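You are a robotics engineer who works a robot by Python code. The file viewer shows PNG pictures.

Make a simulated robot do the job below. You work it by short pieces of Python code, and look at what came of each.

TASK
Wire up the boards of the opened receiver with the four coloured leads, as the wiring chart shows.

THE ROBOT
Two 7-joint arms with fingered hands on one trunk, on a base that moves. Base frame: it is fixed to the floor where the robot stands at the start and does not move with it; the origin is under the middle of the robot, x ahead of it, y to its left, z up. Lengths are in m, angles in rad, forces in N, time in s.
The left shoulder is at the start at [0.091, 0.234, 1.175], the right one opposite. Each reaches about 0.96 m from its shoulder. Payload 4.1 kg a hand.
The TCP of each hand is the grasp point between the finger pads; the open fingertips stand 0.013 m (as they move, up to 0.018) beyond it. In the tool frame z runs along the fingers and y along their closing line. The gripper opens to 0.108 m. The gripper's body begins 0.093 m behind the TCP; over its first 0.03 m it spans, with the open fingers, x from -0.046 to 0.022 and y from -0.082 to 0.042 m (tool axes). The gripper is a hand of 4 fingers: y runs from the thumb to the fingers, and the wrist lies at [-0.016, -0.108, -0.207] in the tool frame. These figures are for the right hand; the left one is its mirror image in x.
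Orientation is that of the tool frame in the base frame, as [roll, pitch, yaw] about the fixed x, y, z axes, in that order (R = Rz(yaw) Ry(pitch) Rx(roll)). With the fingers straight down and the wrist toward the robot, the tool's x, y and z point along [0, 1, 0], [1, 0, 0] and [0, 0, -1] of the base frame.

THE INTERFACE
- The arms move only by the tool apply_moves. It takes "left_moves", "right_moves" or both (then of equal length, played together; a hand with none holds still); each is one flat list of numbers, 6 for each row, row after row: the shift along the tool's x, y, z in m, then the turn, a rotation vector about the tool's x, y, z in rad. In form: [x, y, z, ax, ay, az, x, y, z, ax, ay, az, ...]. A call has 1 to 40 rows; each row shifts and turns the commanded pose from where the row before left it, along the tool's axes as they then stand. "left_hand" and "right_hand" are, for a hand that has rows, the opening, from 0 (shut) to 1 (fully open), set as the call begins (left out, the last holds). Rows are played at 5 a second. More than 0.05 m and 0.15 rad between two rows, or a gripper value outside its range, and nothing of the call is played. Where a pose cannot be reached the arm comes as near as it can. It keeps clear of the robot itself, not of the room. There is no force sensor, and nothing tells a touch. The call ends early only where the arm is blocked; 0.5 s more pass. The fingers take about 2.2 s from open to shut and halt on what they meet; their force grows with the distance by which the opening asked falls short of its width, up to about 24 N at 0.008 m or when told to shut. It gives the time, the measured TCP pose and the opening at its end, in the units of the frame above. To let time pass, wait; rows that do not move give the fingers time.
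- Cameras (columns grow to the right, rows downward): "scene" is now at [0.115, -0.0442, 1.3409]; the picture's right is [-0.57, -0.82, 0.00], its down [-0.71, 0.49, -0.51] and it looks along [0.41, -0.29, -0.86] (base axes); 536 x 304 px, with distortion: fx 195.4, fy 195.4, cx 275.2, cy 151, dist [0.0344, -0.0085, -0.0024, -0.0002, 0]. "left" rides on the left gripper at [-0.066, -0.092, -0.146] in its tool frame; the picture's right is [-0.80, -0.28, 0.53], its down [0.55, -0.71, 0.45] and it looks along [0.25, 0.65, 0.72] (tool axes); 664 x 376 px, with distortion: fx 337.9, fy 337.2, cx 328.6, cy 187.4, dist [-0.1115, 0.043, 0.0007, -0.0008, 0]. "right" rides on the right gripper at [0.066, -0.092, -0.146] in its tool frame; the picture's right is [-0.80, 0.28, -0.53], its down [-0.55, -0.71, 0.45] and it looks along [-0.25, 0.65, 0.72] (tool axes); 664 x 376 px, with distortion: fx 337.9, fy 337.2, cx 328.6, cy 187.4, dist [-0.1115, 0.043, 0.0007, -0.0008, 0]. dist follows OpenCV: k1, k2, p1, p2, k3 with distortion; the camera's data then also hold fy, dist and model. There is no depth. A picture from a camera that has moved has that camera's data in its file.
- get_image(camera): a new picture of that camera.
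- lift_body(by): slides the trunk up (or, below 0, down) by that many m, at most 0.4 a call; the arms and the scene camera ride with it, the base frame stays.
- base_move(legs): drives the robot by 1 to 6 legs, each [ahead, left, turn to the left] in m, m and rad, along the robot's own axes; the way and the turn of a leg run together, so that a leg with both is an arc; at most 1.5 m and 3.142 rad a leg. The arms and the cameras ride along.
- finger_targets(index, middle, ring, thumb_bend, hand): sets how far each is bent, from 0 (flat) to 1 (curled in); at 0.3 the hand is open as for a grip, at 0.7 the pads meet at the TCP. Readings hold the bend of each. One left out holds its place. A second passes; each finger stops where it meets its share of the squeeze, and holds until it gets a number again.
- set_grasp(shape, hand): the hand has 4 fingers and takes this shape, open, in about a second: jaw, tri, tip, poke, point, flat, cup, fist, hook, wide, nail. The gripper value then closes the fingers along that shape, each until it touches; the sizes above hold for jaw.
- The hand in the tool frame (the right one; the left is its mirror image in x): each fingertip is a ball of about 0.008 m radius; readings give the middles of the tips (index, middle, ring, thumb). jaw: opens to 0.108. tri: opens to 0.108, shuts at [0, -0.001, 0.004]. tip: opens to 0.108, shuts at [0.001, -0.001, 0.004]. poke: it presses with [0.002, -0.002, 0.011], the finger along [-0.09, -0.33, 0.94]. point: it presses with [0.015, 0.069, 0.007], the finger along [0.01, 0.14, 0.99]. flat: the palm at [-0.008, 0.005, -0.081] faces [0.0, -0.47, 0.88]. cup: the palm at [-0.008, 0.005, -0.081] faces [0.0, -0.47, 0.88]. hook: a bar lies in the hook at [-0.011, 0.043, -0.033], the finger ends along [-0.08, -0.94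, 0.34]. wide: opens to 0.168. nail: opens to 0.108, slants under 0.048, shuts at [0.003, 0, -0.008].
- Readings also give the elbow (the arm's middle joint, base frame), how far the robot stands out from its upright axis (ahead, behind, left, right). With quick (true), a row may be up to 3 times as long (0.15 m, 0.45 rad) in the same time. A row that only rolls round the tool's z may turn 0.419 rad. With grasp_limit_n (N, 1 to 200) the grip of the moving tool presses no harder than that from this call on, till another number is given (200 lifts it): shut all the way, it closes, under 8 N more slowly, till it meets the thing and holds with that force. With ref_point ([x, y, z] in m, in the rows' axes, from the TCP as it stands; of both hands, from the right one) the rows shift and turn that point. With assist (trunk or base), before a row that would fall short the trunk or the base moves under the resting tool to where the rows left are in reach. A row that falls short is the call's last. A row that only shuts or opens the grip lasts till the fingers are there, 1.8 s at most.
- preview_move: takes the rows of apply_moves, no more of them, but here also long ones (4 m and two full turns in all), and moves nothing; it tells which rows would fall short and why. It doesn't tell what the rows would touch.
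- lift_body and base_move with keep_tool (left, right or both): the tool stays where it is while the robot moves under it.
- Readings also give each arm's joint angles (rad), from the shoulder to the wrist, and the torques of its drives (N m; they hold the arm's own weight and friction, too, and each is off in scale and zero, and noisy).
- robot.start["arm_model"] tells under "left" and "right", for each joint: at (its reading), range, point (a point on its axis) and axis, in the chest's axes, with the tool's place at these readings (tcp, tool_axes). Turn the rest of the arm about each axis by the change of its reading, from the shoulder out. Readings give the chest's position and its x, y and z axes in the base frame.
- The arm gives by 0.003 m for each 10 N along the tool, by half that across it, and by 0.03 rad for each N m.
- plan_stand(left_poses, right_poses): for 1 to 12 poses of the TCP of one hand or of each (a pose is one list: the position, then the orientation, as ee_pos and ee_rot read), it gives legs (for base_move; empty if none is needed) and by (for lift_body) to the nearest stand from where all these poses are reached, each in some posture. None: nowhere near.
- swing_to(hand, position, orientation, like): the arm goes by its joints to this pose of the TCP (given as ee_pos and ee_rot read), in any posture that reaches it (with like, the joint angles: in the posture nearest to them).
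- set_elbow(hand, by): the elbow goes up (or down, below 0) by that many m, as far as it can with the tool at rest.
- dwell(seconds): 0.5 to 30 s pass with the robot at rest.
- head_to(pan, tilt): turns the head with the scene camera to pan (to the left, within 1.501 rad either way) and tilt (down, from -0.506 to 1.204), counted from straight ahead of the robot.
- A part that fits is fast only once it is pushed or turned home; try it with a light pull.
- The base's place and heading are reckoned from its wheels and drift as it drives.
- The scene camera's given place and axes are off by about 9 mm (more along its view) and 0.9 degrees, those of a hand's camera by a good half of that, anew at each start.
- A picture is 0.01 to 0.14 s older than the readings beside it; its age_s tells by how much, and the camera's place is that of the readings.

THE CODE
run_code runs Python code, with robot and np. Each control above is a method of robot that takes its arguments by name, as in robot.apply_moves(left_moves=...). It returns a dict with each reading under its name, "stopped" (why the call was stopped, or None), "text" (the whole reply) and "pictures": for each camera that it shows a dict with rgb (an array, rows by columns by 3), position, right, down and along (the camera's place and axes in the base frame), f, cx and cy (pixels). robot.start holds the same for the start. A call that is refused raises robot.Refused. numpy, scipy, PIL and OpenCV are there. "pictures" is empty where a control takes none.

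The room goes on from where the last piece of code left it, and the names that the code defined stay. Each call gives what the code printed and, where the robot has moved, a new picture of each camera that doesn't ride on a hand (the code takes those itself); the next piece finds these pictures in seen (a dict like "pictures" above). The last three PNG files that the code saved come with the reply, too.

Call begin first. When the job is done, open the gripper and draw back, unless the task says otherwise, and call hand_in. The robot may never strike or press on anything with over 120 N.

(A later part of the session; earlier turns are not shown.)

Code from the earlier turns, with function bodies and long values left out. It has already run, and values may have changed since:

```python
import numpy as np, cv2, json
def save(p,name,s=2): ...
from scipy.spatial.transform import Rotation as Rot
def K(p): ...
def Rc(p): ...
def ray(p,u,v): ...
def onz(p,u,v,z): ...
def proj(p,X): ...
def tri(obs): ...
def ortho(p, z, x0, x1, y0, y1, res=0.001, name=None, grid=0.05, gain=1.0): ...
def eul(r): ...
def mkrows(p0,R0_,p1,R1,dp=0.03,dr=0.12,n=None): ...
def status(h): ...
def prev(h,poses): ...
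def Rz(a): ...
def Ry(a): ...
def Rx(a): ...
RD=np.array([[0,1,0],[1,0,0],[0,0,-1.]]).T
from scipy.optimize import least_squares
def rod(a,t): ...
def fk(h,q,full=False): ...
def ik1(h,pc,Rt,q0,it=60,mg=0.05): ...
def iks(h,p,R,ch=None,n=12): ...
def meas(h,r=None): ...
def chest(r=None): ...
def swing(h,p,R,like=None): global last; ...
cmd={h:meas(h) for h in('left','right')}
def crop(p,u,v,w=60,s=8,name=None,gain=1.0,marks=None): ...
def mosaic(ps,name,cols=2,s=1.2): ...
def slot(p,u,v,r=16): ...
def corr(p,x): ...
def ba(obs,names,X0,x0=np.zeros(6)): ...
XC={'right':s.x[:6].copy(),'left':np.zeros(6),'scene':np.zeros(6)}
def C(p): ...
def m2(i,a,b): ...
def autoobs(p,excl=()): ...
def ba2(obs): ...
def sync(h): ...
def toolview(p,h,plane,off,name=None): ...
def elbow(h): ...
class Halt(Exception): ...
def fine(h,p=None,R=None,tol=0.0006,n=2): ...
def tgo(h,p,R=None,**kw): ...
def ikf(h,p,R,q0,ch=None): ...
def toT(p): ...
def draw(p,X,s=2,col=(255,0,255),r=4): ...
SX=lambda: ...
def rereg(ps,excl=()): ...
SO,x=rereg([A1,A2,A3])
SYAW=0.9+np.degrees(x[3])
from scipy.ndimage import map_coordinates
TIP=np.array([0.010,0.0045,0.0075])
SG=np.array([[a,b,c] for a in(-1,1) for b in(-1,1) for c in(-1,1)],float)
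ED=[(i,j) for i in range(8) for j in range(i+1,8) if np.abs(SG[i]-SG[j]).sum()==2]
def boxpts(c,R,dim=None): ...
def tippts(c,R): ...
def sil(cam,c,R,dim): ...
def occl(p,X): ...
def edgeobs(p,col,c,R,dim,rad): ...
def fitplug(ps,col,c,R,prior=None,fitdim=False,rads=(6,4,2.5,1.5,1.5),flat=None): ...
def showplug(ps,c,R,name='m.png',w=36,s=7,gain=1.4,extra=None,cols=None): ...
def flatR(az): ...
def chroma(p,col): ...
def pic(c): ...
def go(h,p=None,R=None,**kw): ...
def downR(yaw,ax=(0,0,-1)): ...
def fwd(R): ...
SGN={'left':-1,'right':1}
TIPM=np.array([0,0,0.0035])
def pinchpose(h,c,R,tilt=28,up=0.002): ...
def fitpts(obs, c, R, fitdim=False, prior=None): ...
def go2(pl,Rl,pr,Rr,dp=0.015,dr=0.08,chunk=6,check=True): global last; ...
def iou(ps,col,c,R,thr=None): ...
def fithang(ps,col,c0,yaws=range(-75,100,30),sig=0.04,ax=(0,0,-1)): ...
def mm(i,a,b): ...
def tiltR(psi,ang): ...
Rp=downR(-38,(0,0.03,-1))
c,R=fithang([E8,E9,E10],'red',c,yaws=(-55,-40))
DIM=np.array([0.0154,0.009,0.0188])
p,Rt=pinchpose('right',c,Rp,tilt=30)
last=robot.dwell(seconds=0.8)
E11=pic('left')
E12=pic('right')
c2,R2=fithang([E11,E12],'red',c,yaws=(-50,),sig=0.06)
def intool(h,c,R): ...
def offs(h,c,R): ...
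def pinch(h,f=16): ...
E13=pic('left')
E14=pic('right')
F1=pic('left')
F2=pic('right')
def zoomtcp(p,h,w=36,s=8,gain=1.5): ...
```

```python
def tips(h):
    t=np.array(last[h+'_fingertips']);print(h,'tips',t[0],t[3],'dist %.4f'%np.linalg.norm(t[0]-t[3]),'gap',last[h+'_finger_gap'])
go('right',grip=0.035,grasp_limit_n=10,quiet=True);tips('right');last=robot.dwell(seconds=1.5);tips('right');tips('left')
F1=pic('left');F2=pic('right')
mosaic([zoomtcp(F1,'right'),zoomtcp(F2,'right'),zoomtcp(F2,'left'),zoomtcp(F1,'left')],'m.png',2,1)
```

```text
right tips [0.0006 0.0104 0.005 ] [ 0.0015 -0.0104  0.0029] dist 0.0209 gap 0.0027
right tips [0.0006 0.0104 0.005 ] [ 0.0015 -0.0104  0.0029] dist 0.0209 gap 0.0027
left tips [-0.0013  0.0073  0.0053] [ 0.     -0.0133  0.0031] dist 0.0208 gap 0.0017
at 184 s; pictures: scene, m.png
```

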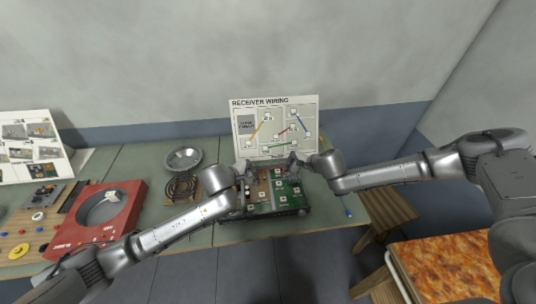

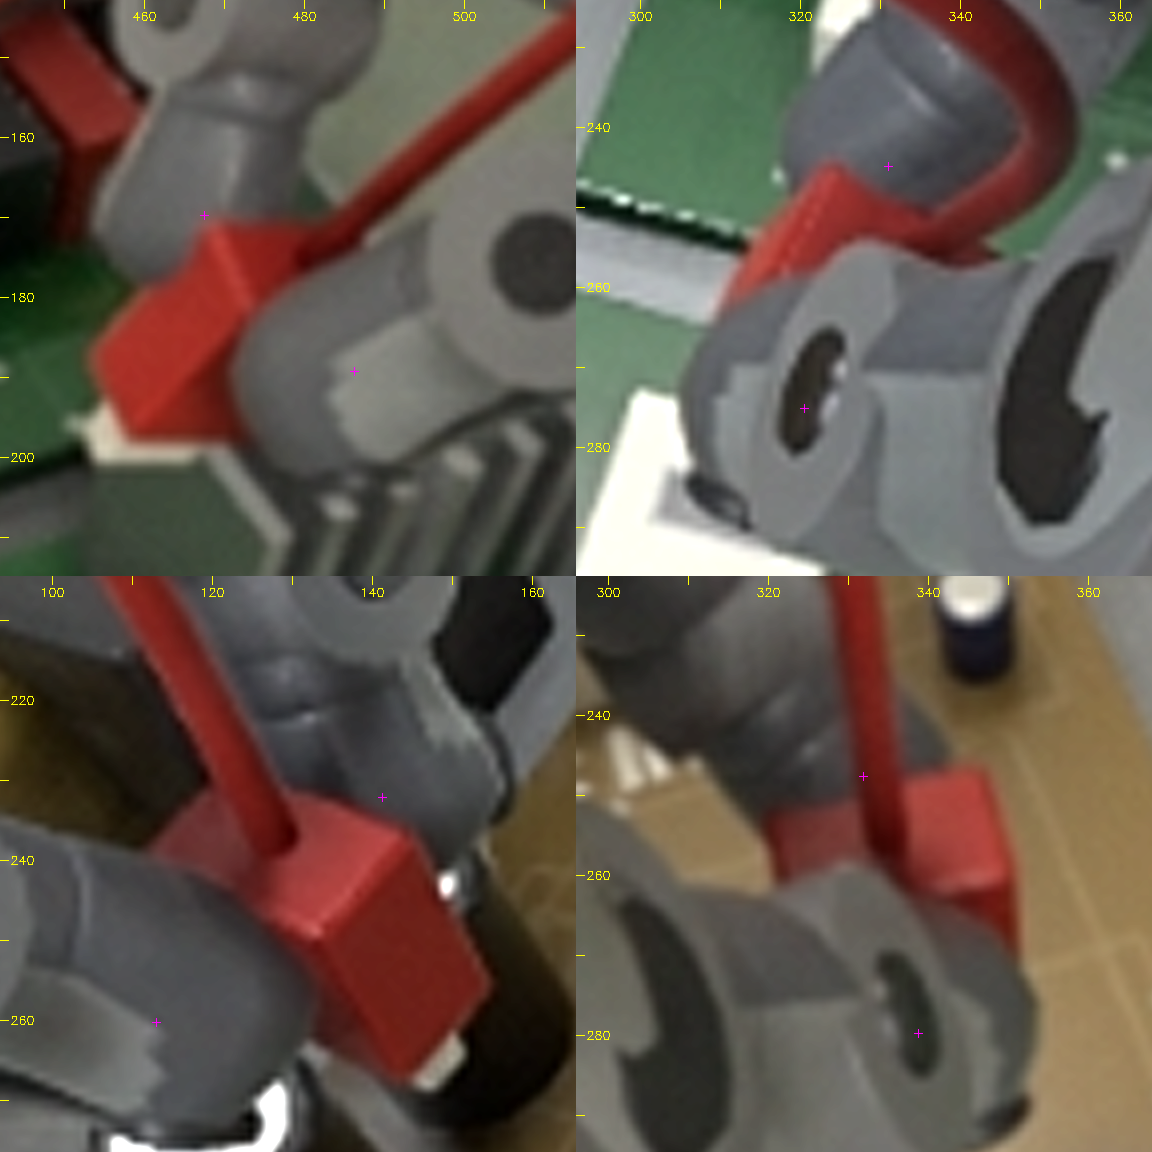

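```python
def C(p): return corr(p,XC[p['cam']]+p.get('dx',0))
def refine(p,excl=(),verbose=True):
    p.pop('dx',None);ob=autoobs(p,excl)
    ob=[o for o in ob if not occl(p,SO[o[1]][None])[0]]
    if not ob: print('no sockets');return
    def f(x): return np.r_[np.ravel([(proj(corr(p,XC[p['cam']]+x),SO[n])[0]-s_)/0.25 for _,n,s_ in ob]),x/np.array([.0008]*3+[.003]*3)]
    r0=f(np.zeros(6))[:-6]*0.25
    s=least_squares(f,np.zeros(6),loss='cauchy',f_scale=2,x_scale=0.001);p['dx']=s.x
    if verbose:print(p['cam'],[o[1] for o in ob],'before %.2f after'%np.sqrt(np.mean(r0**2)),np.round(np.hypot(*(s.fun[:-6]*0.25).reshape(-1,2).T),1),'dx',np.round(s.x*1000,1))
refine(F1);refine(F2)
P,Rh=meas('left');c=P+Rh@TIPM;R=Rh@Ry(28)
o=[(F2,(-1,-1,-1),132.6,249.1),(F2,(-1,1,-1),145,236.9),(F2,(-1,1,1),154.75,255.6),(F2,(-1,-1,1),143.5,268.25),(F2,(1,1,-1),121.25,230.6),(F1,(-1,1,-1),347,246.5),(F1,(-1,-1,-1),350,261.25),(F1,(1,1,-1),319.6,252.75)]
c,R=fitpts(o,c,R);print(offs('left',c,R))
showplug([F2,F1],c,R,w=32,s=8)
c_,R_=fitplug([F1,F2],'red',c,R,rads=(2,1.5,1.5))
```

```text
left ['DCOUT', 'SIGNAL', 'DCIN', 'SPK', 'SPKOUT'] before 0.39 after [0.1 0.2 0.2 0.2 0.1] dx [ 0.2  0.   1.5 -0.7  0.9  2. ]
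right ['ACOUT', 'ACIN', 'TONE', 'DCOUT'] before 0.73 after [0.1 0.2 0.1 0.1] dx [-0.3  0.5  0.8 -3.   1.   2.5]
res [ 0.   0.9 -0.8  0.2 -0.4  0.2  0.5  0.   0.6 -3.1 -0.3  0.1  1.  -0.8
 -0.7  0.2] 
c [ 0.3467 -0.1685  0.8939] axis [-0.0436  0.021  -0.9988] width [0.0676 0.9975 0.0181] dim [0.0154 0.009  0.0188]
[ 0.6384 -1.4377 -5.2568]
fit n [21, 34] med res px 0.32 c [ 0.347  -0.1691  0.8947] axis [-0.0936 -0.0318 -0.9951] width [ 0.091   0.995  -0.0404]
at 184 s; pictures: m.png
```

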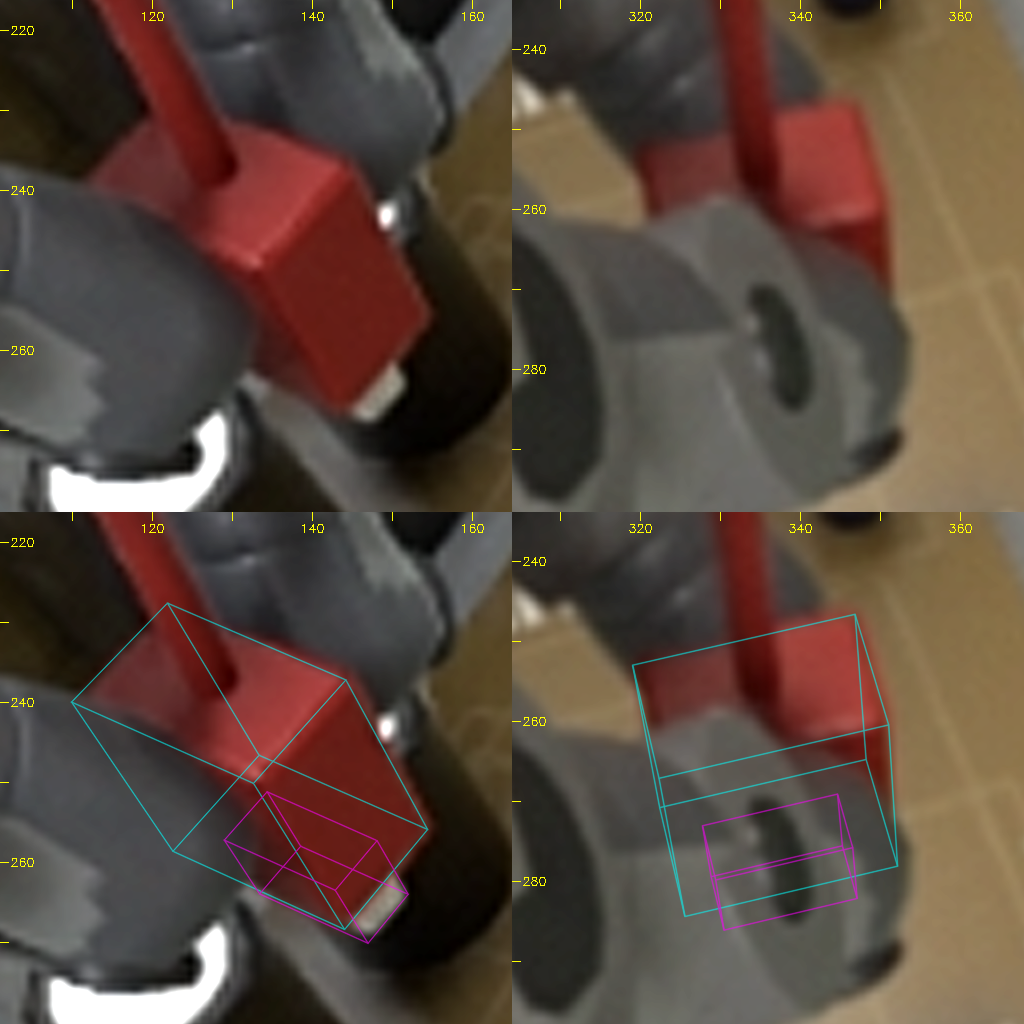

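```python
HOLD={}
def sethold(h,c,R): HOLD[h]=intool(h,c,R)
def plugnow(h):
    P,Rh=meas(h);return P+Rh@HOLD[h][0],Rh@HOLD[h][1]
LT=lambda:DIM[2]/2+TIP[2]
def tippos(c,R):return c+R[:,2]*LT()
def over(h,n,gap):
    Rp=downR(SYAW);Rh=Rp@HOLD[h][1].T;c=SO[n]+[0,0,gap+LT()];return c-Rh@HOLD[h][0],Rh
sethold('left',c,R);sync('left');sync('right')
pl,Rl=over('left','DCOUT',0.02)
go2(pl,Rl,[0.37,-0.285,0.865],Rx(35)@RD,dp=0.012)
pl,Rl=over('left','DCOUT',0.005);go('left',pl,Rl,dp=0.008);fine('left',n=1)
G1=pic('left');G2=pic('right');refine(G1,['DCOUT']);refine(G2,['DCOUT'])
c,R=plugnow('left')
def slotbox(n): return (SO[n]+(SG*[0.006,0.0029,0])@downR(SYAW).T,(0,255,0))
showplug([G2,G1],c,R,w=36,s=8,extra=[slotbox('DCOUT')]);mosaic([G1,G2],'m2.png')
```

```text
Traceback (most recent call last):
  File "code50", line 12, in <module>
    go2(pl,Rl,[0.37,-0.285,0.865],Rx(35)@RD,dp=0.012)
    ~~~^^^^^^^^^^^^^^^^^^^^^^^^^^^^^^^^^^^^^^^^^^^^^^
  File "code39", line 14, in go2
    sync('left');sync('right');raise Halt(str(last['stopped'])+str([l for l in last['text'].split('\n') if 'out of reach' in l or 'elbow' in l]))
                               ^^^^^^^^^^^^^^^^^^^^^^^^^^^^^^^^^^^^^^^^^^^^^^^^^^^^^^^^^^^^^^^^^^^^^^^^^^^^^^^^^^^^^^^^^^^^^^^^^^^^^^^^^^^^^^^^^^
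Halt: None['left_elbow: [-0.0494, 0.19, 0.9953]', 'right_elbow: [0.2878, -0.6062, 1.1774]']
at 185 s; pictures: scene
```

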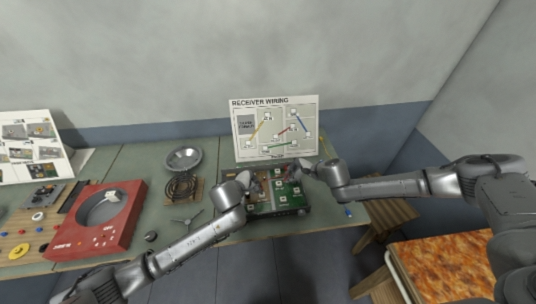

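```python
print(elbow('left'),last['left_joint angles'])
def raise_elbow(h,z=1.14):
    global last
    if elbow(h)[2]<z-0.04:
        last=robot.set_elbow(hand=h,by=float(z-elbow(h)[2]));print('elbow',h,elbow(h),last[h+'_joint angles'])
raise_elbow('left');sync('left');sync('right')
pl,Rl=over('left','DCOUT',0.02)
go2(pl,Rl,[0.37,-0.285,0.865],Rx(35)@RD,dp=0.012)
pl,Rl=over('left','DCOUT',0.005);go('left',pl,Rl,dp=0.008);fine('left',n=1);print(elbow('left'))
G1=pic('left');G2=pic('right');refine(G1,['DCOUT']);refine(G2,['DCOUT'])
c,R=plugnow('left')
def slotbox(n): return (SO[n]+(SG*[0.006,0.0029,0])@downR(SYAW).T,(0,255,0))
showplug([G2,G1],c,R,w=36,s=8,extra=[slotbox('DCOUT')]);mosaic([G1,G2],'m2.png')
```

```text
[0.0117 0.196  0.9953] [0.41, 0.424, -1.007, 1.791, -0.009, -0.977, 1.532]
elbow left [0.1368 0.2404 1.1339] [0.906, 0.649, -1.663, 1.789, -0.08, -0.895, 2.321]
left t=187.2 p [ 0.3495 -0.1771  0.8533] err(mm) [ 1.3 -1.4 -0.6] rot err [ 0.002 -0.002  0.001] gap 0.0017 stopped None
right t=187.2 p [ 0.3702 -0.2845  0.8643] err(mm) [ 0.2  0.5 -0.7] rot err [ 0.005  0.    -0.001] gap 0.0027 stopped None
left t=188.3 p [ 0.3484 -0.1745  0.8383] err(mm) [ 0.2  1.1 -0.6] rot err [ 0.002 -0.002  0.001] gap 0.0015 stopped None
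left t=189.0 p [ 0.349  -0.1771  0.8375] err(mm) [ 0.7 -1.4 -1.4] rot err [ 0.002 -0.002  0.001] gap 0.0015 stopped None
[0.139  0.2347 1.124 ]
left ['SIGNAL', 'DCIN', 'SPK', 'SPKOUT'] before 1.15 after [0.1 0.1 0.1 0.1] dx [ 0.2 -0.3  2.3  0.9  0.5  0.9]
right ['ACIN', 'TONE', 'SPK', 'SPKOUT'] before 1.21 after [0.  0.  0.1 0.1] dx [-0.2  0.8  1.1 -2.4  1.2  1.2]
at 189 s; pictures: scene, m.png, m2.png
```

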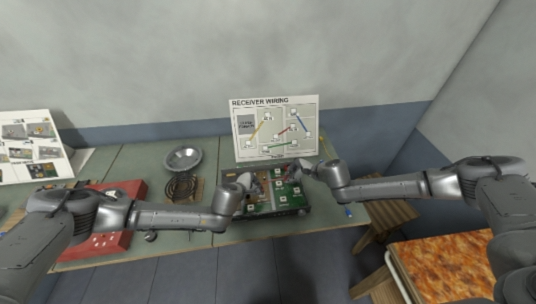

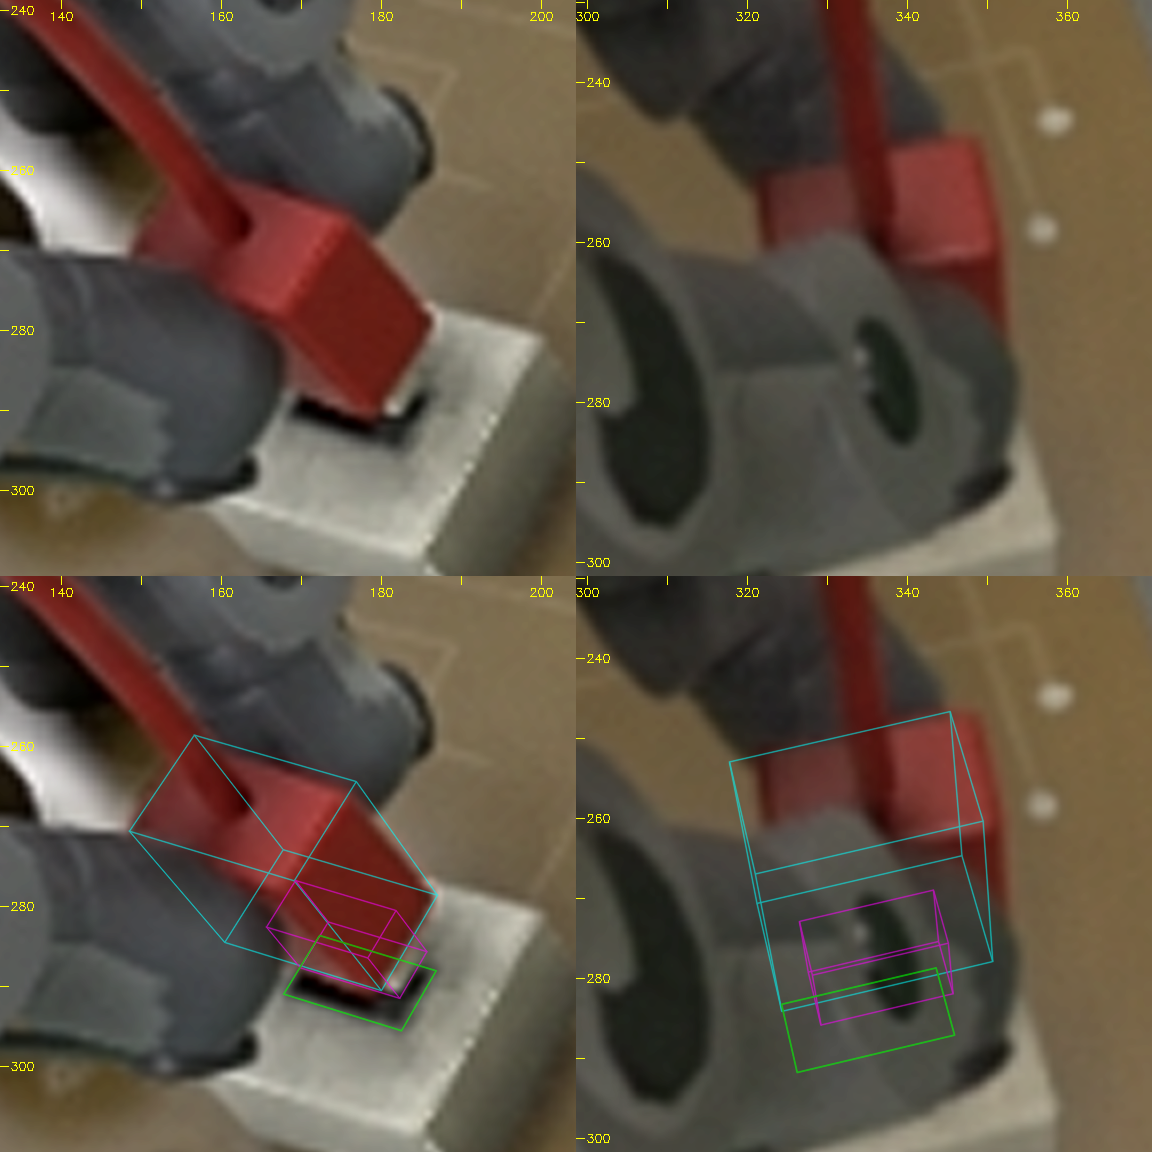

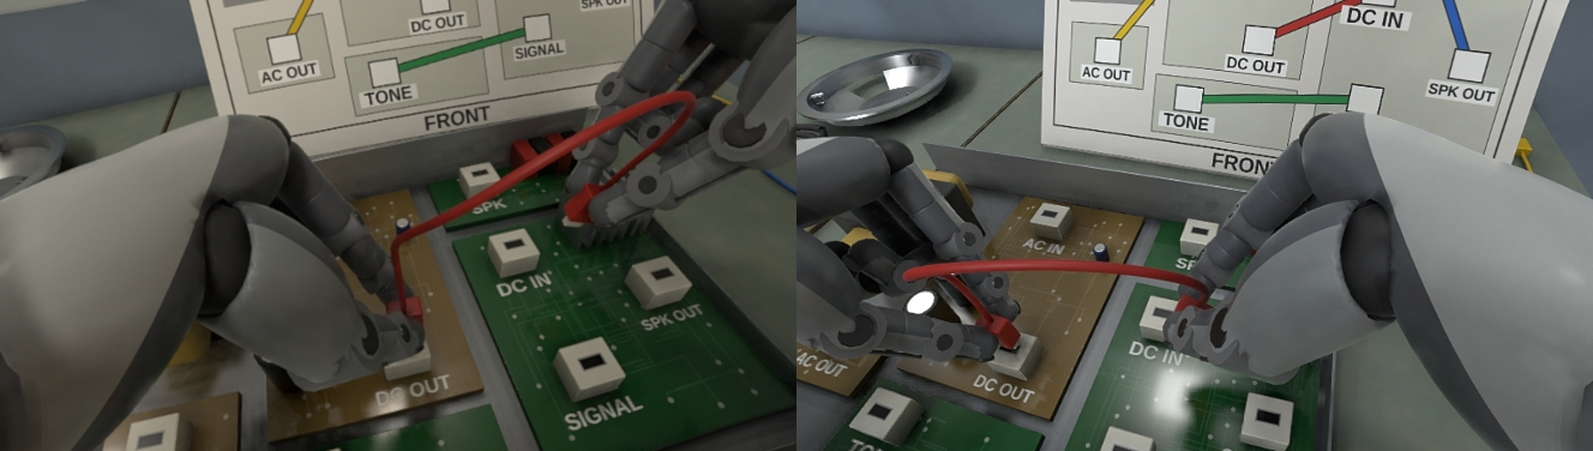

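```python
def addballs(p):
    b=[]
    for h in('left','right'):
        P,Rh=p['hands'][h];t=p['tips'][h];sg=SGN[h]
        for k,d in((0,np.array([0.1*sg,0.45,-0.89])),(3,np.array([0,-0.5,-0.87]))):
            for s_,r in((0,0.0095),(0.007,0.0098),(0.014,0.011),(0.021,0.0115),(0.03,0.0115)): b.append((P+Rh@(t[k]+s_*d),r))
    p['balls']=b
_pic1=pic
def pic(c):
    p=_pic1(c);addballs(p);return p
for p in(G1,G2):addballs(p)
_edge0=edgeobs
def edgeobs(p,col,c,R,dim,rad):
    out=_edge0(p,col,c,R,dim,rad)
    if rad>2.1:return out
    cam=C(p);lum=p['rgb'].astype(float).sum(2);v=R.T@(cam['position']-c);ch=chroma(p,col)
    for i,j in ED:
        k=int(np.argmax(np.abs(SG[i]-SG[j])));o=[a for a in range(3) if a!=k]
        if not all(SG[i][a]*v[a]/np.linalg.norm(v)>0.25 for a in o):continue
        Ls=SG[i]+(SG[j]-SG[i])*np.linspace(0.12,0.88,7)[:,None];X=c+(Ls*dim/2)@R.T;uv=proj(cam,X);e=uv[-1]-uv[0]
        n=np.array([e[1],-e[0]])/np.linalg.norm(e)
        for L,q,b in zip(Ls,uv,occl(p,X)):
            if b or not(5<q[0]<658 and 5<q[1]<370):continue
            s_=np.arange(-rad-2,rad+2.01,0.25);co=[q[1]+s_*n[1],q[0]+s_*n[0]]
            pr=map_coordinates(lum,co,order=1);cc=map_coordinates(ch,co,order=1)
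            if cc.min()<0.4*cc.max():continue
            g=np.abs(np.diff(pr))**2
            if np.ptp(pr)<18:continue
            out.append((L,q+n*((g*(s_[:-1]+0.125)).sum()/g.sum()),n))
    return out
def report(n,c,R):
    e=(tippos(c,R)-SO[n])*1000;rv=np.degrees(Rot.from_matrix(R@downR(SYAW).T).as_rotvec());print('tip-slot mm',np.round(e,1),'rot deg',np.round(rv,1))
c,R=plugnow('left');report('DCOUT',c,R)
o=[(G2,(-1,-1,-1),167.5,277.25),(G2,(-1,1,-1),175,265.1),(G2,(-1,1,1),186.75,279),(G2,(-1,-1,1),179.1,291.5),(G2,(1,-1,-1),148.4,270.5),(G1,(-1,1,-1),348.75,246.75),(G1,(-1,-1,-1),351.4,261.5),(G1,(1,1,-1),321,251.9)]
cm,Rm=fitpts(o,c,R);report('DCOUT',cm,Rm)
ca,Ra=fitplug([G1,G2],'red',c,R,rads=(3,2,2,1.5,1.5));report('DCOUT',ca,Ra)
showplug([G2,G1],ca,Ra,w=28,s=8,extra=[slotbox('DCOUT')])
```

```text
tip-slot mm [ 0.8 -1.4  3.6] rot deg [ 0.1 -0.1  0.1]
res [-0.2  1.   0.8  0.6  0.3  0.3  0.2 -0.2 -0.8  0.1 -0.3 -0.2  0.2 -0.5
 -0.8 -0.4] 
c [ 0.3468 -0.1818  0.8307] axis [ 0.0337 -0.0139 -0.9993] width [ 0.0554  0.9984 -0.012 ] dim [0.0154 0.009  0.0188]
tip-slot mm [ 0.3 -2.9  5.5] rot deg [-0.7 -2.  -4. ]
fit n [18, 39] med res px 0.25 c [ 0.3464 -0.182   0.8312] axis [-0.0189 -0.0016 -0.9998] width [ 0.0528  0.9986 -0.0025]
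tip-slot mm [-1.  -2.9  6. ] rot deg [-0.1  1.1 -3.8]
at 189 s; pictures: m.png
```

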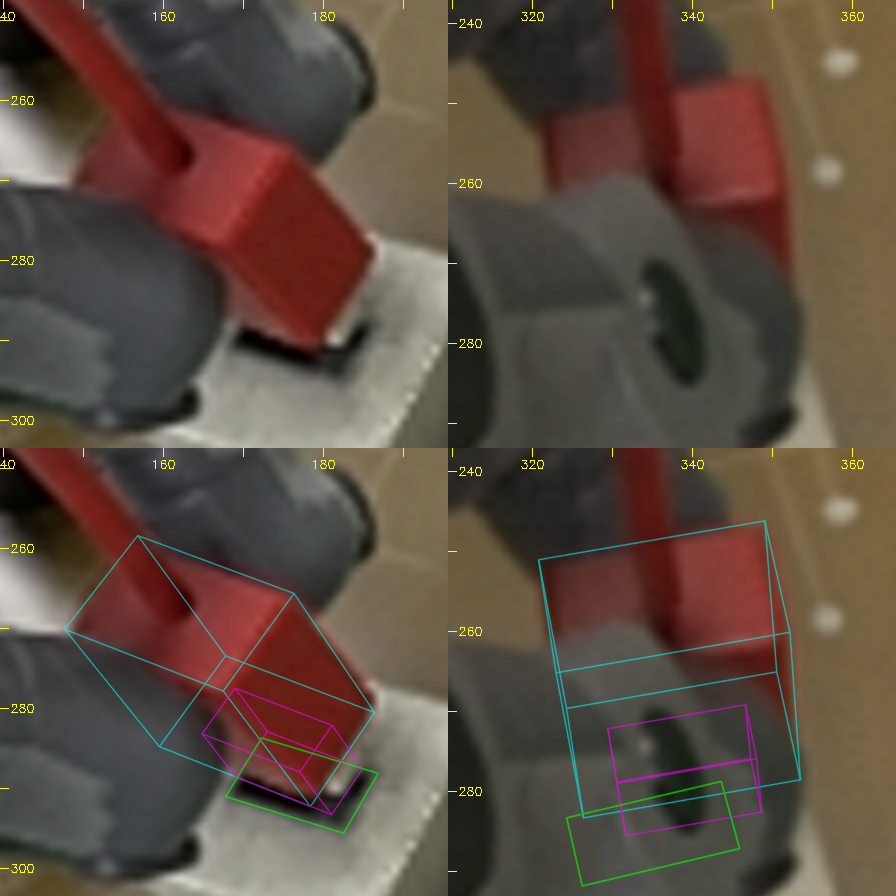

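```python
def nudge(h,n,c,R,gap,rot=True):
    # move so that the plug seen at (c,R) stands over socket n; relative to the commanded pose
    P,Rh=cmd[h];Rp=downR(SYAW) if rot else R;dR=Rp@R.T
    tip=tippos(c,R);new=SO[n]+[0,0,gap]
    go(h,new+dR@(P-tip),dR@Rh,dp=0.004,dr=0.04)
def look(h,n,excl=(),w=28,pred=None,fit=None):
    global PO,PH
    o='left' if h=='right' else 'right'
    PO=pic(o);PH=pic(h);refine(PO,[n,*excl]);refine(PH,[n,*excl])
    c,R=pred or plugnow(h)
    if fit: c,R=fitplug([PO,PH],fit,c,R,rads=(3,2,2,1.5,1.5),prior=lambda c_,R_,R0=R:Rot.from_matrix(R_@R0.T).as_rotvec()/0.02)
    report(n,c,R);showplug([PO,PH],c,R,w=w,s=8,extra=[slotbox(n)]);return c,R
cb,Rb=(cm+ca)/2,(Rot.from_matrix([Rm,Ra]).mean().as_matrix());report('DCOUT',cb,Rb)
sethold('left',cb,Rb);nudge('left','DCOUT',cb,Rb,0.0025)
c,R=look('left','DCOUT',fit='red')
```

```text
tip-slot mm [-0.3 -2.9  5.8] rot deg [-0.4 -0.4 -3.9]
left t=189.9 p [ 0.349  -0.1738  0.8335] err(mm) [ 0.6 -1.  -2.2] rot err [0.001 0.    0.001] gap 0.0015 stopped None
right ['ACIN', 'TONE', 'SPK', 'SPKOUT'] before 1.22 after [0.1 0.  0.1 0.1] dx [-0.1  0.9  0.9 -2.2  1.3  1. ]
left ['ACOUT', 'SIGNAL', 'DCIN', 'SPK', 'SPKOUT'] before 2.21 after [0.1 0.2 0.2 0.2 0.1] dx [ 0.7 -1.6  1.5 -0.5  1.3  2.5]
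fit n [43, 27] med res px 0.29 c [ 0.347  -0.1801  0.8269] axis [-0.0282  0.0042 -0.9996] width [-0.0135  0.9999  0.0046]
tip-slot mm [-0.5 -0.9  1.7] rot deg [ 0.2  1.6 -0. ]
at 190 s; pictures: scene, m.png
```

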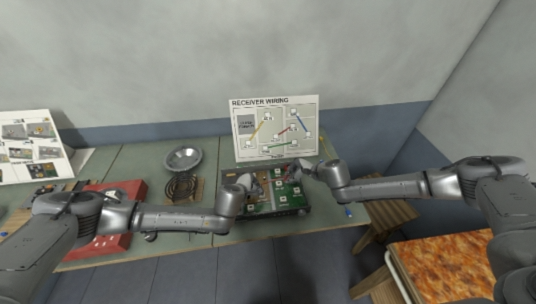

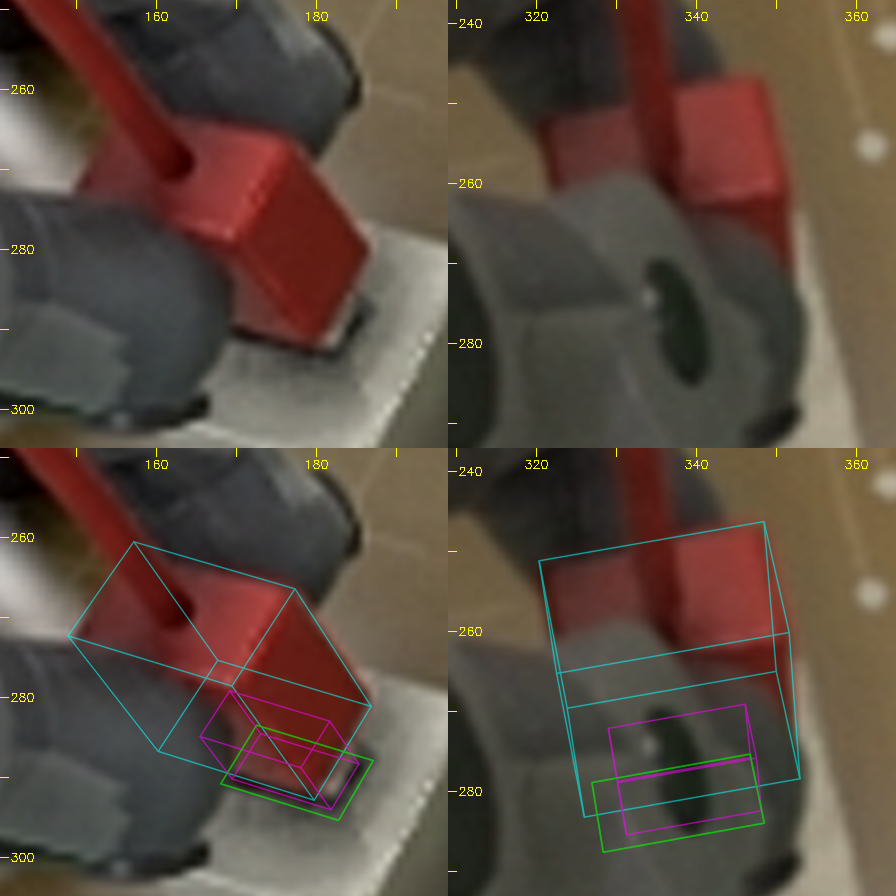

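```python
def step(h,d,dp=0.002):
    go(h,cmd[h][0]+np.array(d)/1000,dp=dp);print('   tq',last[h+'_joint torques'],last[h+'_fingertips'][0],last[h+'_fingertips'][3])
sethold('left',c,R)
step('left',[0.2,0.8,0]);step('left',[0,0,-3]);step('left',[0,0,-3])
c,R=look('left','DCOUT',fit='red')
```

```text
left t=190.6 p [ 0.3477 -0.1734  0.8348] err(mm) [-0.8 -1.4 -0.9] rot err [0.003 0.001 0.001] gap 0.0015 stopped None
   tq [18.49, 6.02, 8.18, 5.19, -1.64, -0.22, -0.09] [-0.0015, 0.0068, 0.0053] [0.0, -0.0133, 0.0031]
left t=191.5 p [ 0.3482 -0.1727  0.8333] err(mm) [-0.4 -0.7  0.6] rot err [ 0.     0.002 -0.   ] gap 0.0015 stopped None
   tq [17.97, 6.1, 7.47, 4.79, -1.44, -0.21, -0.04] [-0.0015, 0.0068, 0.0053] [0.0, -0.0133, 0.0031]
left t=192.4 p [ 0.348  -0.171   0.8318] err(mm) [-0.5  1.   2.1] rot err [ 0.     0.002 -0.002] gap 0.0015 stopped None
   tq [17.24, 6.88, 6.66, 4.42, -1.05, -0.33, -0.12] [-0.0015, 0.0068, 0.0053] [0.0, -0.0133, 0.0031]
right ['ACIN', 'TONE', 'SPK', 'SPKOUT'] before 1.22 after [0.  0.  0.1 0.1] dx [-0.1  0.9  1.1 -2.2  1.3  1. ]
left ['ACOUT', 'SIGNAL', 'DCIN', 'SPK', 'SPKOUT'] before 2.75 after [0.1 0.2 0.2 0.4 0.1] dx [-0.1 -1.4  2.4  0.5 -1.4  2.3]
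fit n [43, 26] med res px 0.27 c [ 0.347  -0.178   0.8249] axis [-0.0214 -0.0054 -0.9998] width [-0.0152  0.9999 -0.0051]
tip-slot mm [-0.4  1.  -0.3] rot deg [-0.3  1.2  0.1]
at 192 s; pictures: scene, m.png
```

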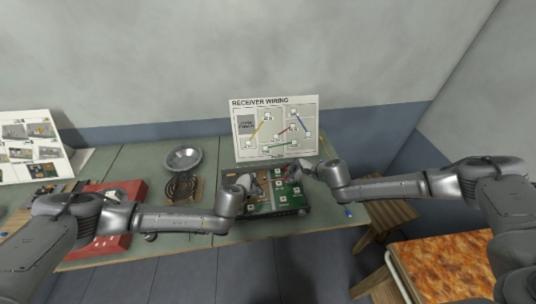

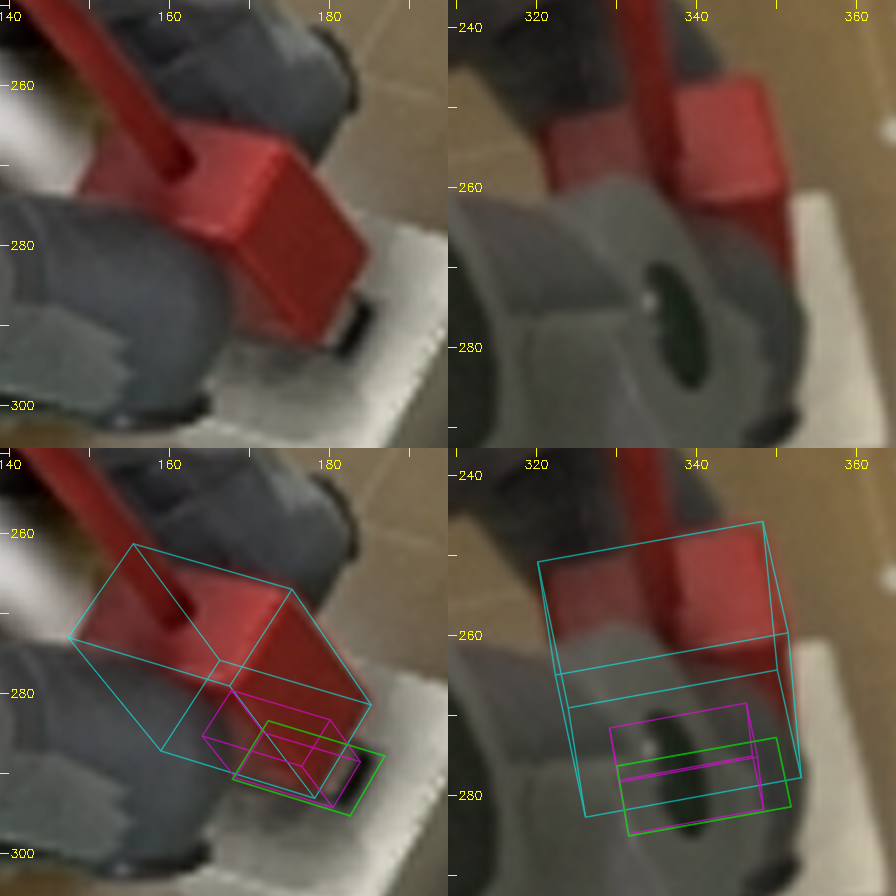

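```python
step('left',[0.3,-1.3,0]);step('left',[0,0,-1.5])
sethold('left',c,R) if False else None
c,R=look('left','DCOUT',fit='red')
```

```text
left t=193.1 p [ 0.3478 -0.1743  0.8317] err(mm) [-1.1 -1.   2. ] rot err [ 0.    -0.001 -0.001] gap 0.0015 stopped None
   tq [17.23, 5.59, 6.18, 4.55, -0.84, -0.46, -0.19] [-0.0015, 0.0068, 0.0053] [0.0, -0.0133, 0.0031]
left t=193.8 p [ 0.3478 -0.1747  0.8314] err(mm) [-1.  -1.4  3.2] rot err [ 0.    -0.001 -0.003] gap 0.0015 stopped None
   tq [16.04, 5.4, 6.11, 4.03, -0.48, -0.44, -0.15] [-0.0015, 0.0068, 0.0053] [0.0, -0.0133, 0.0031]
right ['ACIN', 'TONE', 'SPK', 'SPKOUT'] before 1.19 after [0.  0.  0.1 0.1] dx [-0.2  0.9  1.  -2.1  1.2  1.1]
left ['ACOUT', 'SIGNAL', 'DCIN', 'SPK', 'SPKOUT'] before 0.77 after [0.1 0.2 0.2 0.3 0.2] dx [ 0.4 -0.8  0.3 -0.5 -0.6  2.7]
fit n [40, 18] med res px 0.24 c [ 0.3471 -0.179   0.8244] axis [-0.0226  0.0342 -0.9992] width [-0.0054  0.9994  0.0343]
tip-slot mm [-0.3  0.7 -0.7] rot deg [ 2.   1.3 -0.5]
at 194 s; pictures: scene, m.png
```

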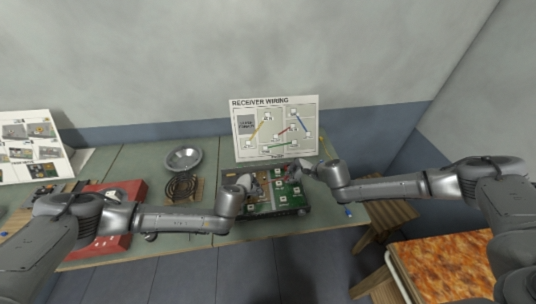

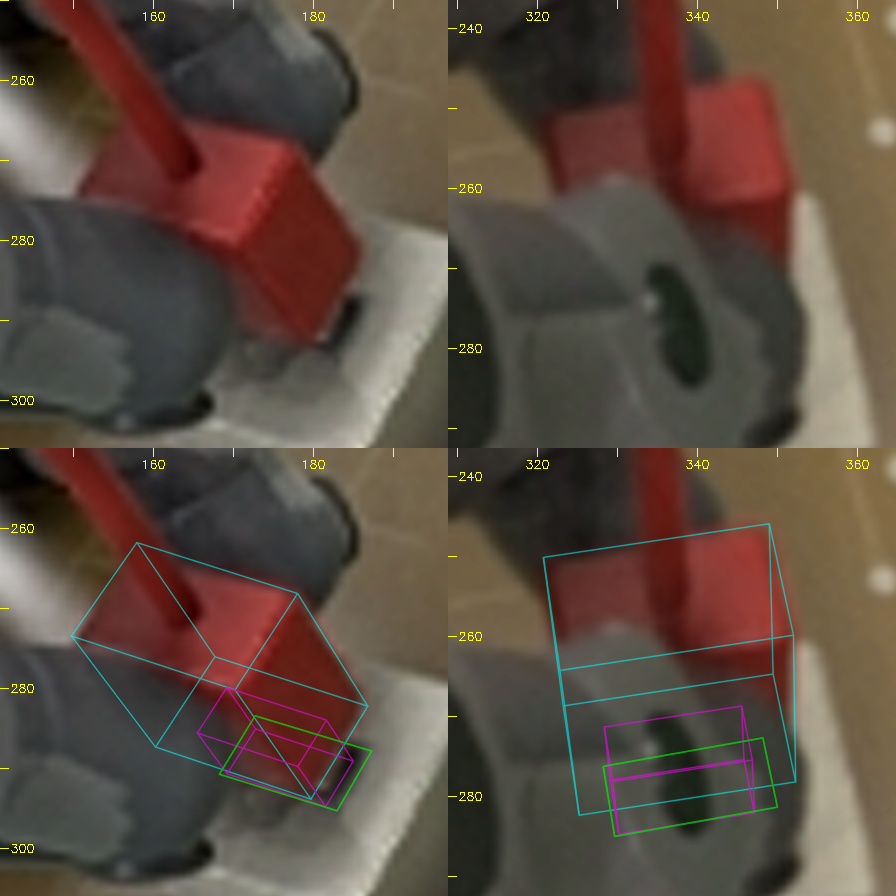

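```python
step('left',[0,0,6],dp=0.003)
tgo('right',[0.355,-0.275,0.865],Rz(10)@Rx(58)@RD,dp=0.01,dr=0.06);print(elbow('right'),last['right_joint angles'])
sethold('left',c+[0,0,meas('left')[0][2]-0.8314],R)
c,R=look('left','DCOUT',fit='red');mosaic([PO,PH],'m2.png')
```

```text
left t=194.9 p [ 0.348  -0.1748  0.8334] err(mm) [-0.8 -1.5 -0.8] rot err [0.001 0.    0.001] gap 0.0015 stopped None
   tq [18.71, 5.77, 7.79, 4.99, -1.62, -0.16, 0.03] [-0.0015, 0.0068, 0.0053] [0.0, -0.0133, 0.0031]
right t=197.5 p [ 0.3552 -0.2761  0.8641] err(mm) [ 0.2 -1.1 -0.9] rot err [0.008 0.001 0.005] gap 0.0027 stopped None
[ 0.0255 -0.6557  1.0989] [0.532, 0.86, -1.211, 1.485, -0.126, 0.22, 2.187]
right ['ACIN', 'TONE', 'SPKOUT'] before 1.04 after [0.1 0.  0.1] dx [-0.4  0.7  0.9 -2.3  1.1  0.3]
left ['ACOUT', 'SIGNAL', 'DCIN', 'SPK', 'SPKOUT'] before 1.83 after [0.1 0.2 0.2 0.2 0.1] dx [ 0.2 -1.3  1.4 -0.2 -0.3  3. ]
fit n [38, 19] med res px 0.16 c [ 0.3475 -0.1795  0.8264] axis [-0.0379  0.033  -0.9987] width [-0.0129  0.9994  0.0335]
tip-slot mm [-0.1  0.2  1.2] rot deg [ 1.9  2.2 -0. ]
at 197 s; pictures: scene, m.png, m2.png
```

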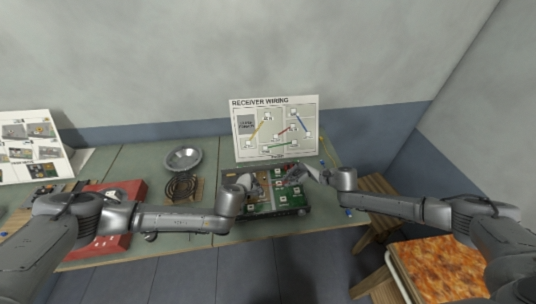

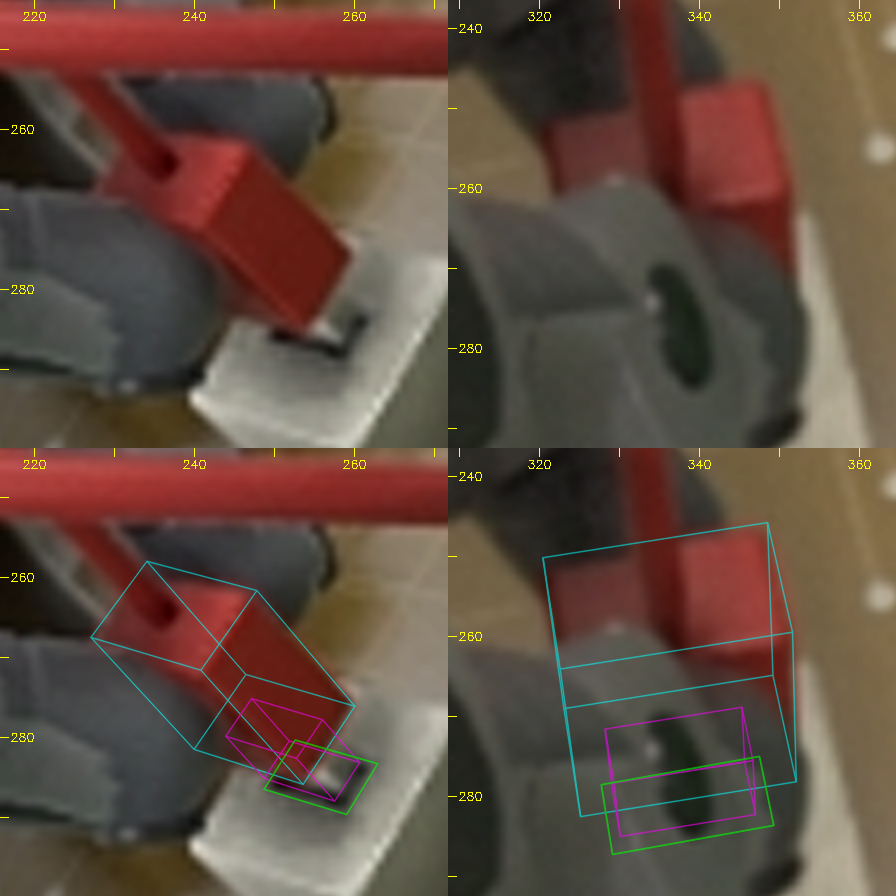

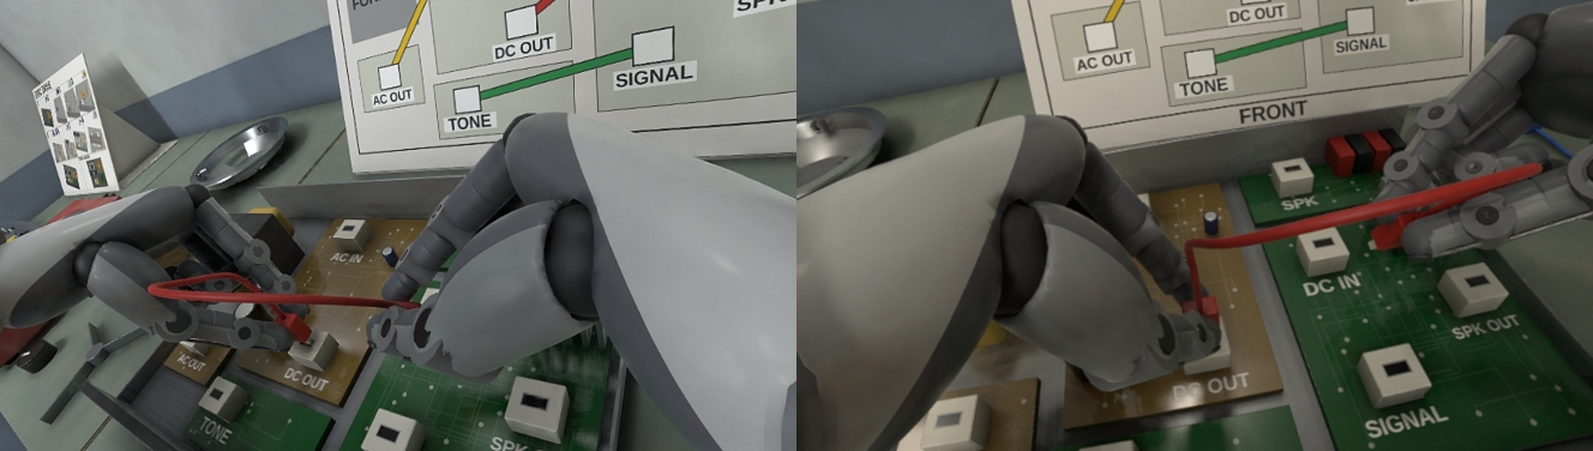

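```python
sethold('left',c,R)
for k in range(4): step('left',[0,-0.1,-1.8])
c,R=look('left','DCOUT',fit='red')
```

```text
left t=198.2 p [ 0.348  -0.1743  0.8319] err(mm) [-0.8 -0.8 -0.5] rot err [0.    0.    0.002] gap 0.0015 stopped None
   tq [18.87, 6.23, 7.67, 5.63, -1.28, -0.17, -0.14] [-0.0015, 0.0068, 0.0053] [0.0, -0.0133, 0.0031]
left t=198.9 p [ 0.3476 -0.1741  0.8317] err(mm) [-1.2 -0.6  1.1] rot err [-0.001 -0.002 -0.   ] gap 0.0015 stopped None
   tq [17.41, 5.75, 6.39, 4.4, -1.11, -0.1, -0.12] [-0.0015, 0.0068, 0.0053] [0.0, -0.0133, 0.0031]
left t=199.6 p [ 0.3478 -0.174   0.8312] err(mm) [-1.1 -0.4  2.4] rot err [-0.001 -0.002 -0.   ] gap 0.0015 stopped None
   tq [16.44, 5.33, 6.09, 4.64, -0.65, -0.14, -0.12] [-0.0015, 0.0068, 0.0053] [0.0, -0.0133, 0.0031]
left t=200.3 p [ 0.3477 -0.1754  0.8307] err(mm) [-1.1 -1.7  3.7] rot err [-0.002 -0.002 -0.002] gap 0.0016 stopped None
   tq [15.04, 5.05, 4.99, 4.28, -0.16, -0.17, -0.41] [-0.0015, 0.0068, 0.0053] [0.0, -0.0133, 0.0031]
right ['ACIN', 'TONE', 'SPKOUT'] before 1.75 after [0.1 0.1 0.1] dx [-0.5  0.9 -0.4 -2.3 -0.5  1.9]
left ['ACOUT', 'SIGNAL', 'DCIN', 'SPK', 'SPKOUT'] before 1.32 after [0.1 0.2 0.2 0.4 0.1] dx [ 0.3 -0.8  1.4 -0.7  0.2  2.6]
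fit n [42, 25] med res px 0.24 c [ 0.3479 -0.1794  0.824 ] axis [-0.0494  0.0132 -0.9987] width [-0.009   0.9999  0.0136]
tip-slot mm [ 0.  -0.1 -1.2] rot deg [ 0.7  2.8 -0.3]
at 200 s; pictures: scene, m.png
```

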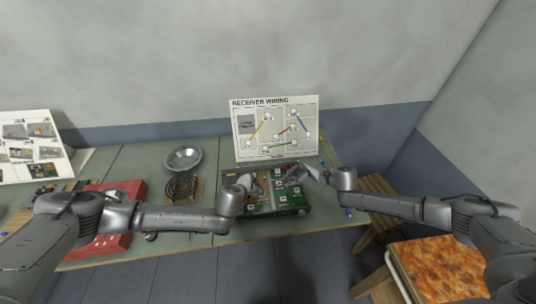

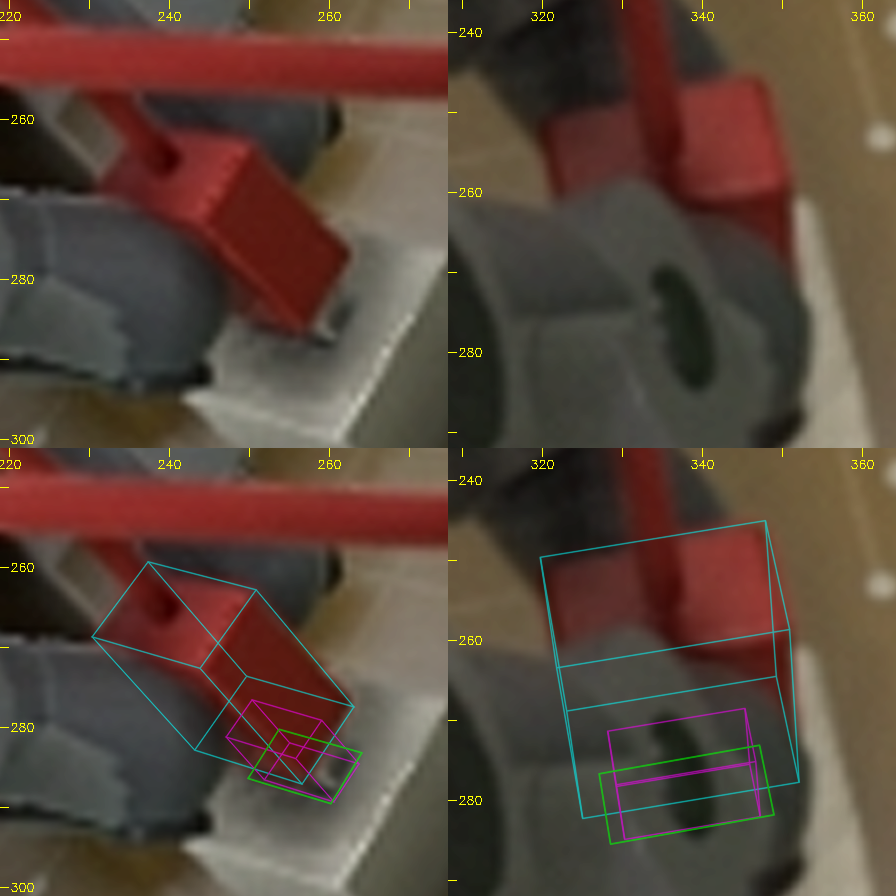

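```python
def jac_force(h,tq0,tq1=None):
    cp,cR=chest();p,Rr,P,A=fk(h,last[h+'_joint angles'],True);J=np.cross(A,p-P)@cR.T
    d=np.array(tq1 if tq1 is not None else last[h+'_joint torques'])-np.array(tq0)
    w=np.array([1,1,1,1,3,3,3.]);return -np.linalg.lstsq(J*w[:,None],d*w,rcond=None)[0]
TQ0=[18.71,5.77,7.79,4.99,-1.62,-0.16,0.03]
print(jac_force('left',TQ0))
for k in range(3):
    step('left',[0,0.2,-1.5]);print('   F on tool',np.round(jac_force('left',TQ0),1))
c,R=look('left','DCOUT',fit='red')
```

```text
[0.1444 1.0767 8.2988]
left t=201.5 p [ 0.3479 -0.175   0.8302] err(mm) [-1.  -1.4  4.7] rot err [-0.003 -0.002 -0.002] gap 0.0016 stopped None
   tq [14.14, 5.01, 4.5, 2.79, 0.12, -0.1, -0.32] [-0.0015, 0.0068, 0.0053] [0.0, -0.0133, 0.0031]
   F on tool [-2.8  3.1 12.8]
left t=202.2 p [ 0.3491 -0.1728  0.8281] err(mm) [0.3 0.5 4.1] rot err [-0.003 -0.002 -0.002] gap 0.002 stopped None
   tq [14.2, 5.67, 4.91, 3.16, -0.17, -0.43, -0.3] [-0.0015, 0.0068, 0.0053] [0.0, -0.0133, 0.0031]
   F on tool [-1.3  0.9 10. ]
left t=202.9 p [ 0.3486 -0.173   0.8253] err(mm) [-0.2  0.1  2.8] rot err [-0.001  0.001  0.001] gap 0.002 stopped None
   tq [15.09, 5.98, 5.26, 2.83, -0.38, -0.5, -0.29] [-0.0015, 0.0068, 0.0053] [0.0, -0.0133, 0.0031]
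   F on tool [-2.3  0.9  9.3]
right ['ACIN', 'TONE', 'SPKOUT'] before 1.81 after [0.1 0.1 0.1] dx [-0.5  1.  -0.4 -2.1 -0.6  1.7]
left ['SIGNAL', 'SPK', 'SPKOUT'] before 0.62 after [0.1 0.2 0.1] dx [ 0.8 -0.1  1.2  0.5  1.   1.6]
fit n [37, 28] med res px 0.22 c [ 0.3478 -0.1783  0.8189] axis [-0.0424 -0.0234 -0.9988] width [-0.0374  0.9991 -0.0218]
tip-slot mm [ 0.   0.4 -6.3] rot deg [-1.3  2.4  1.3]
at 203 s; pictures: scene, m.png
```

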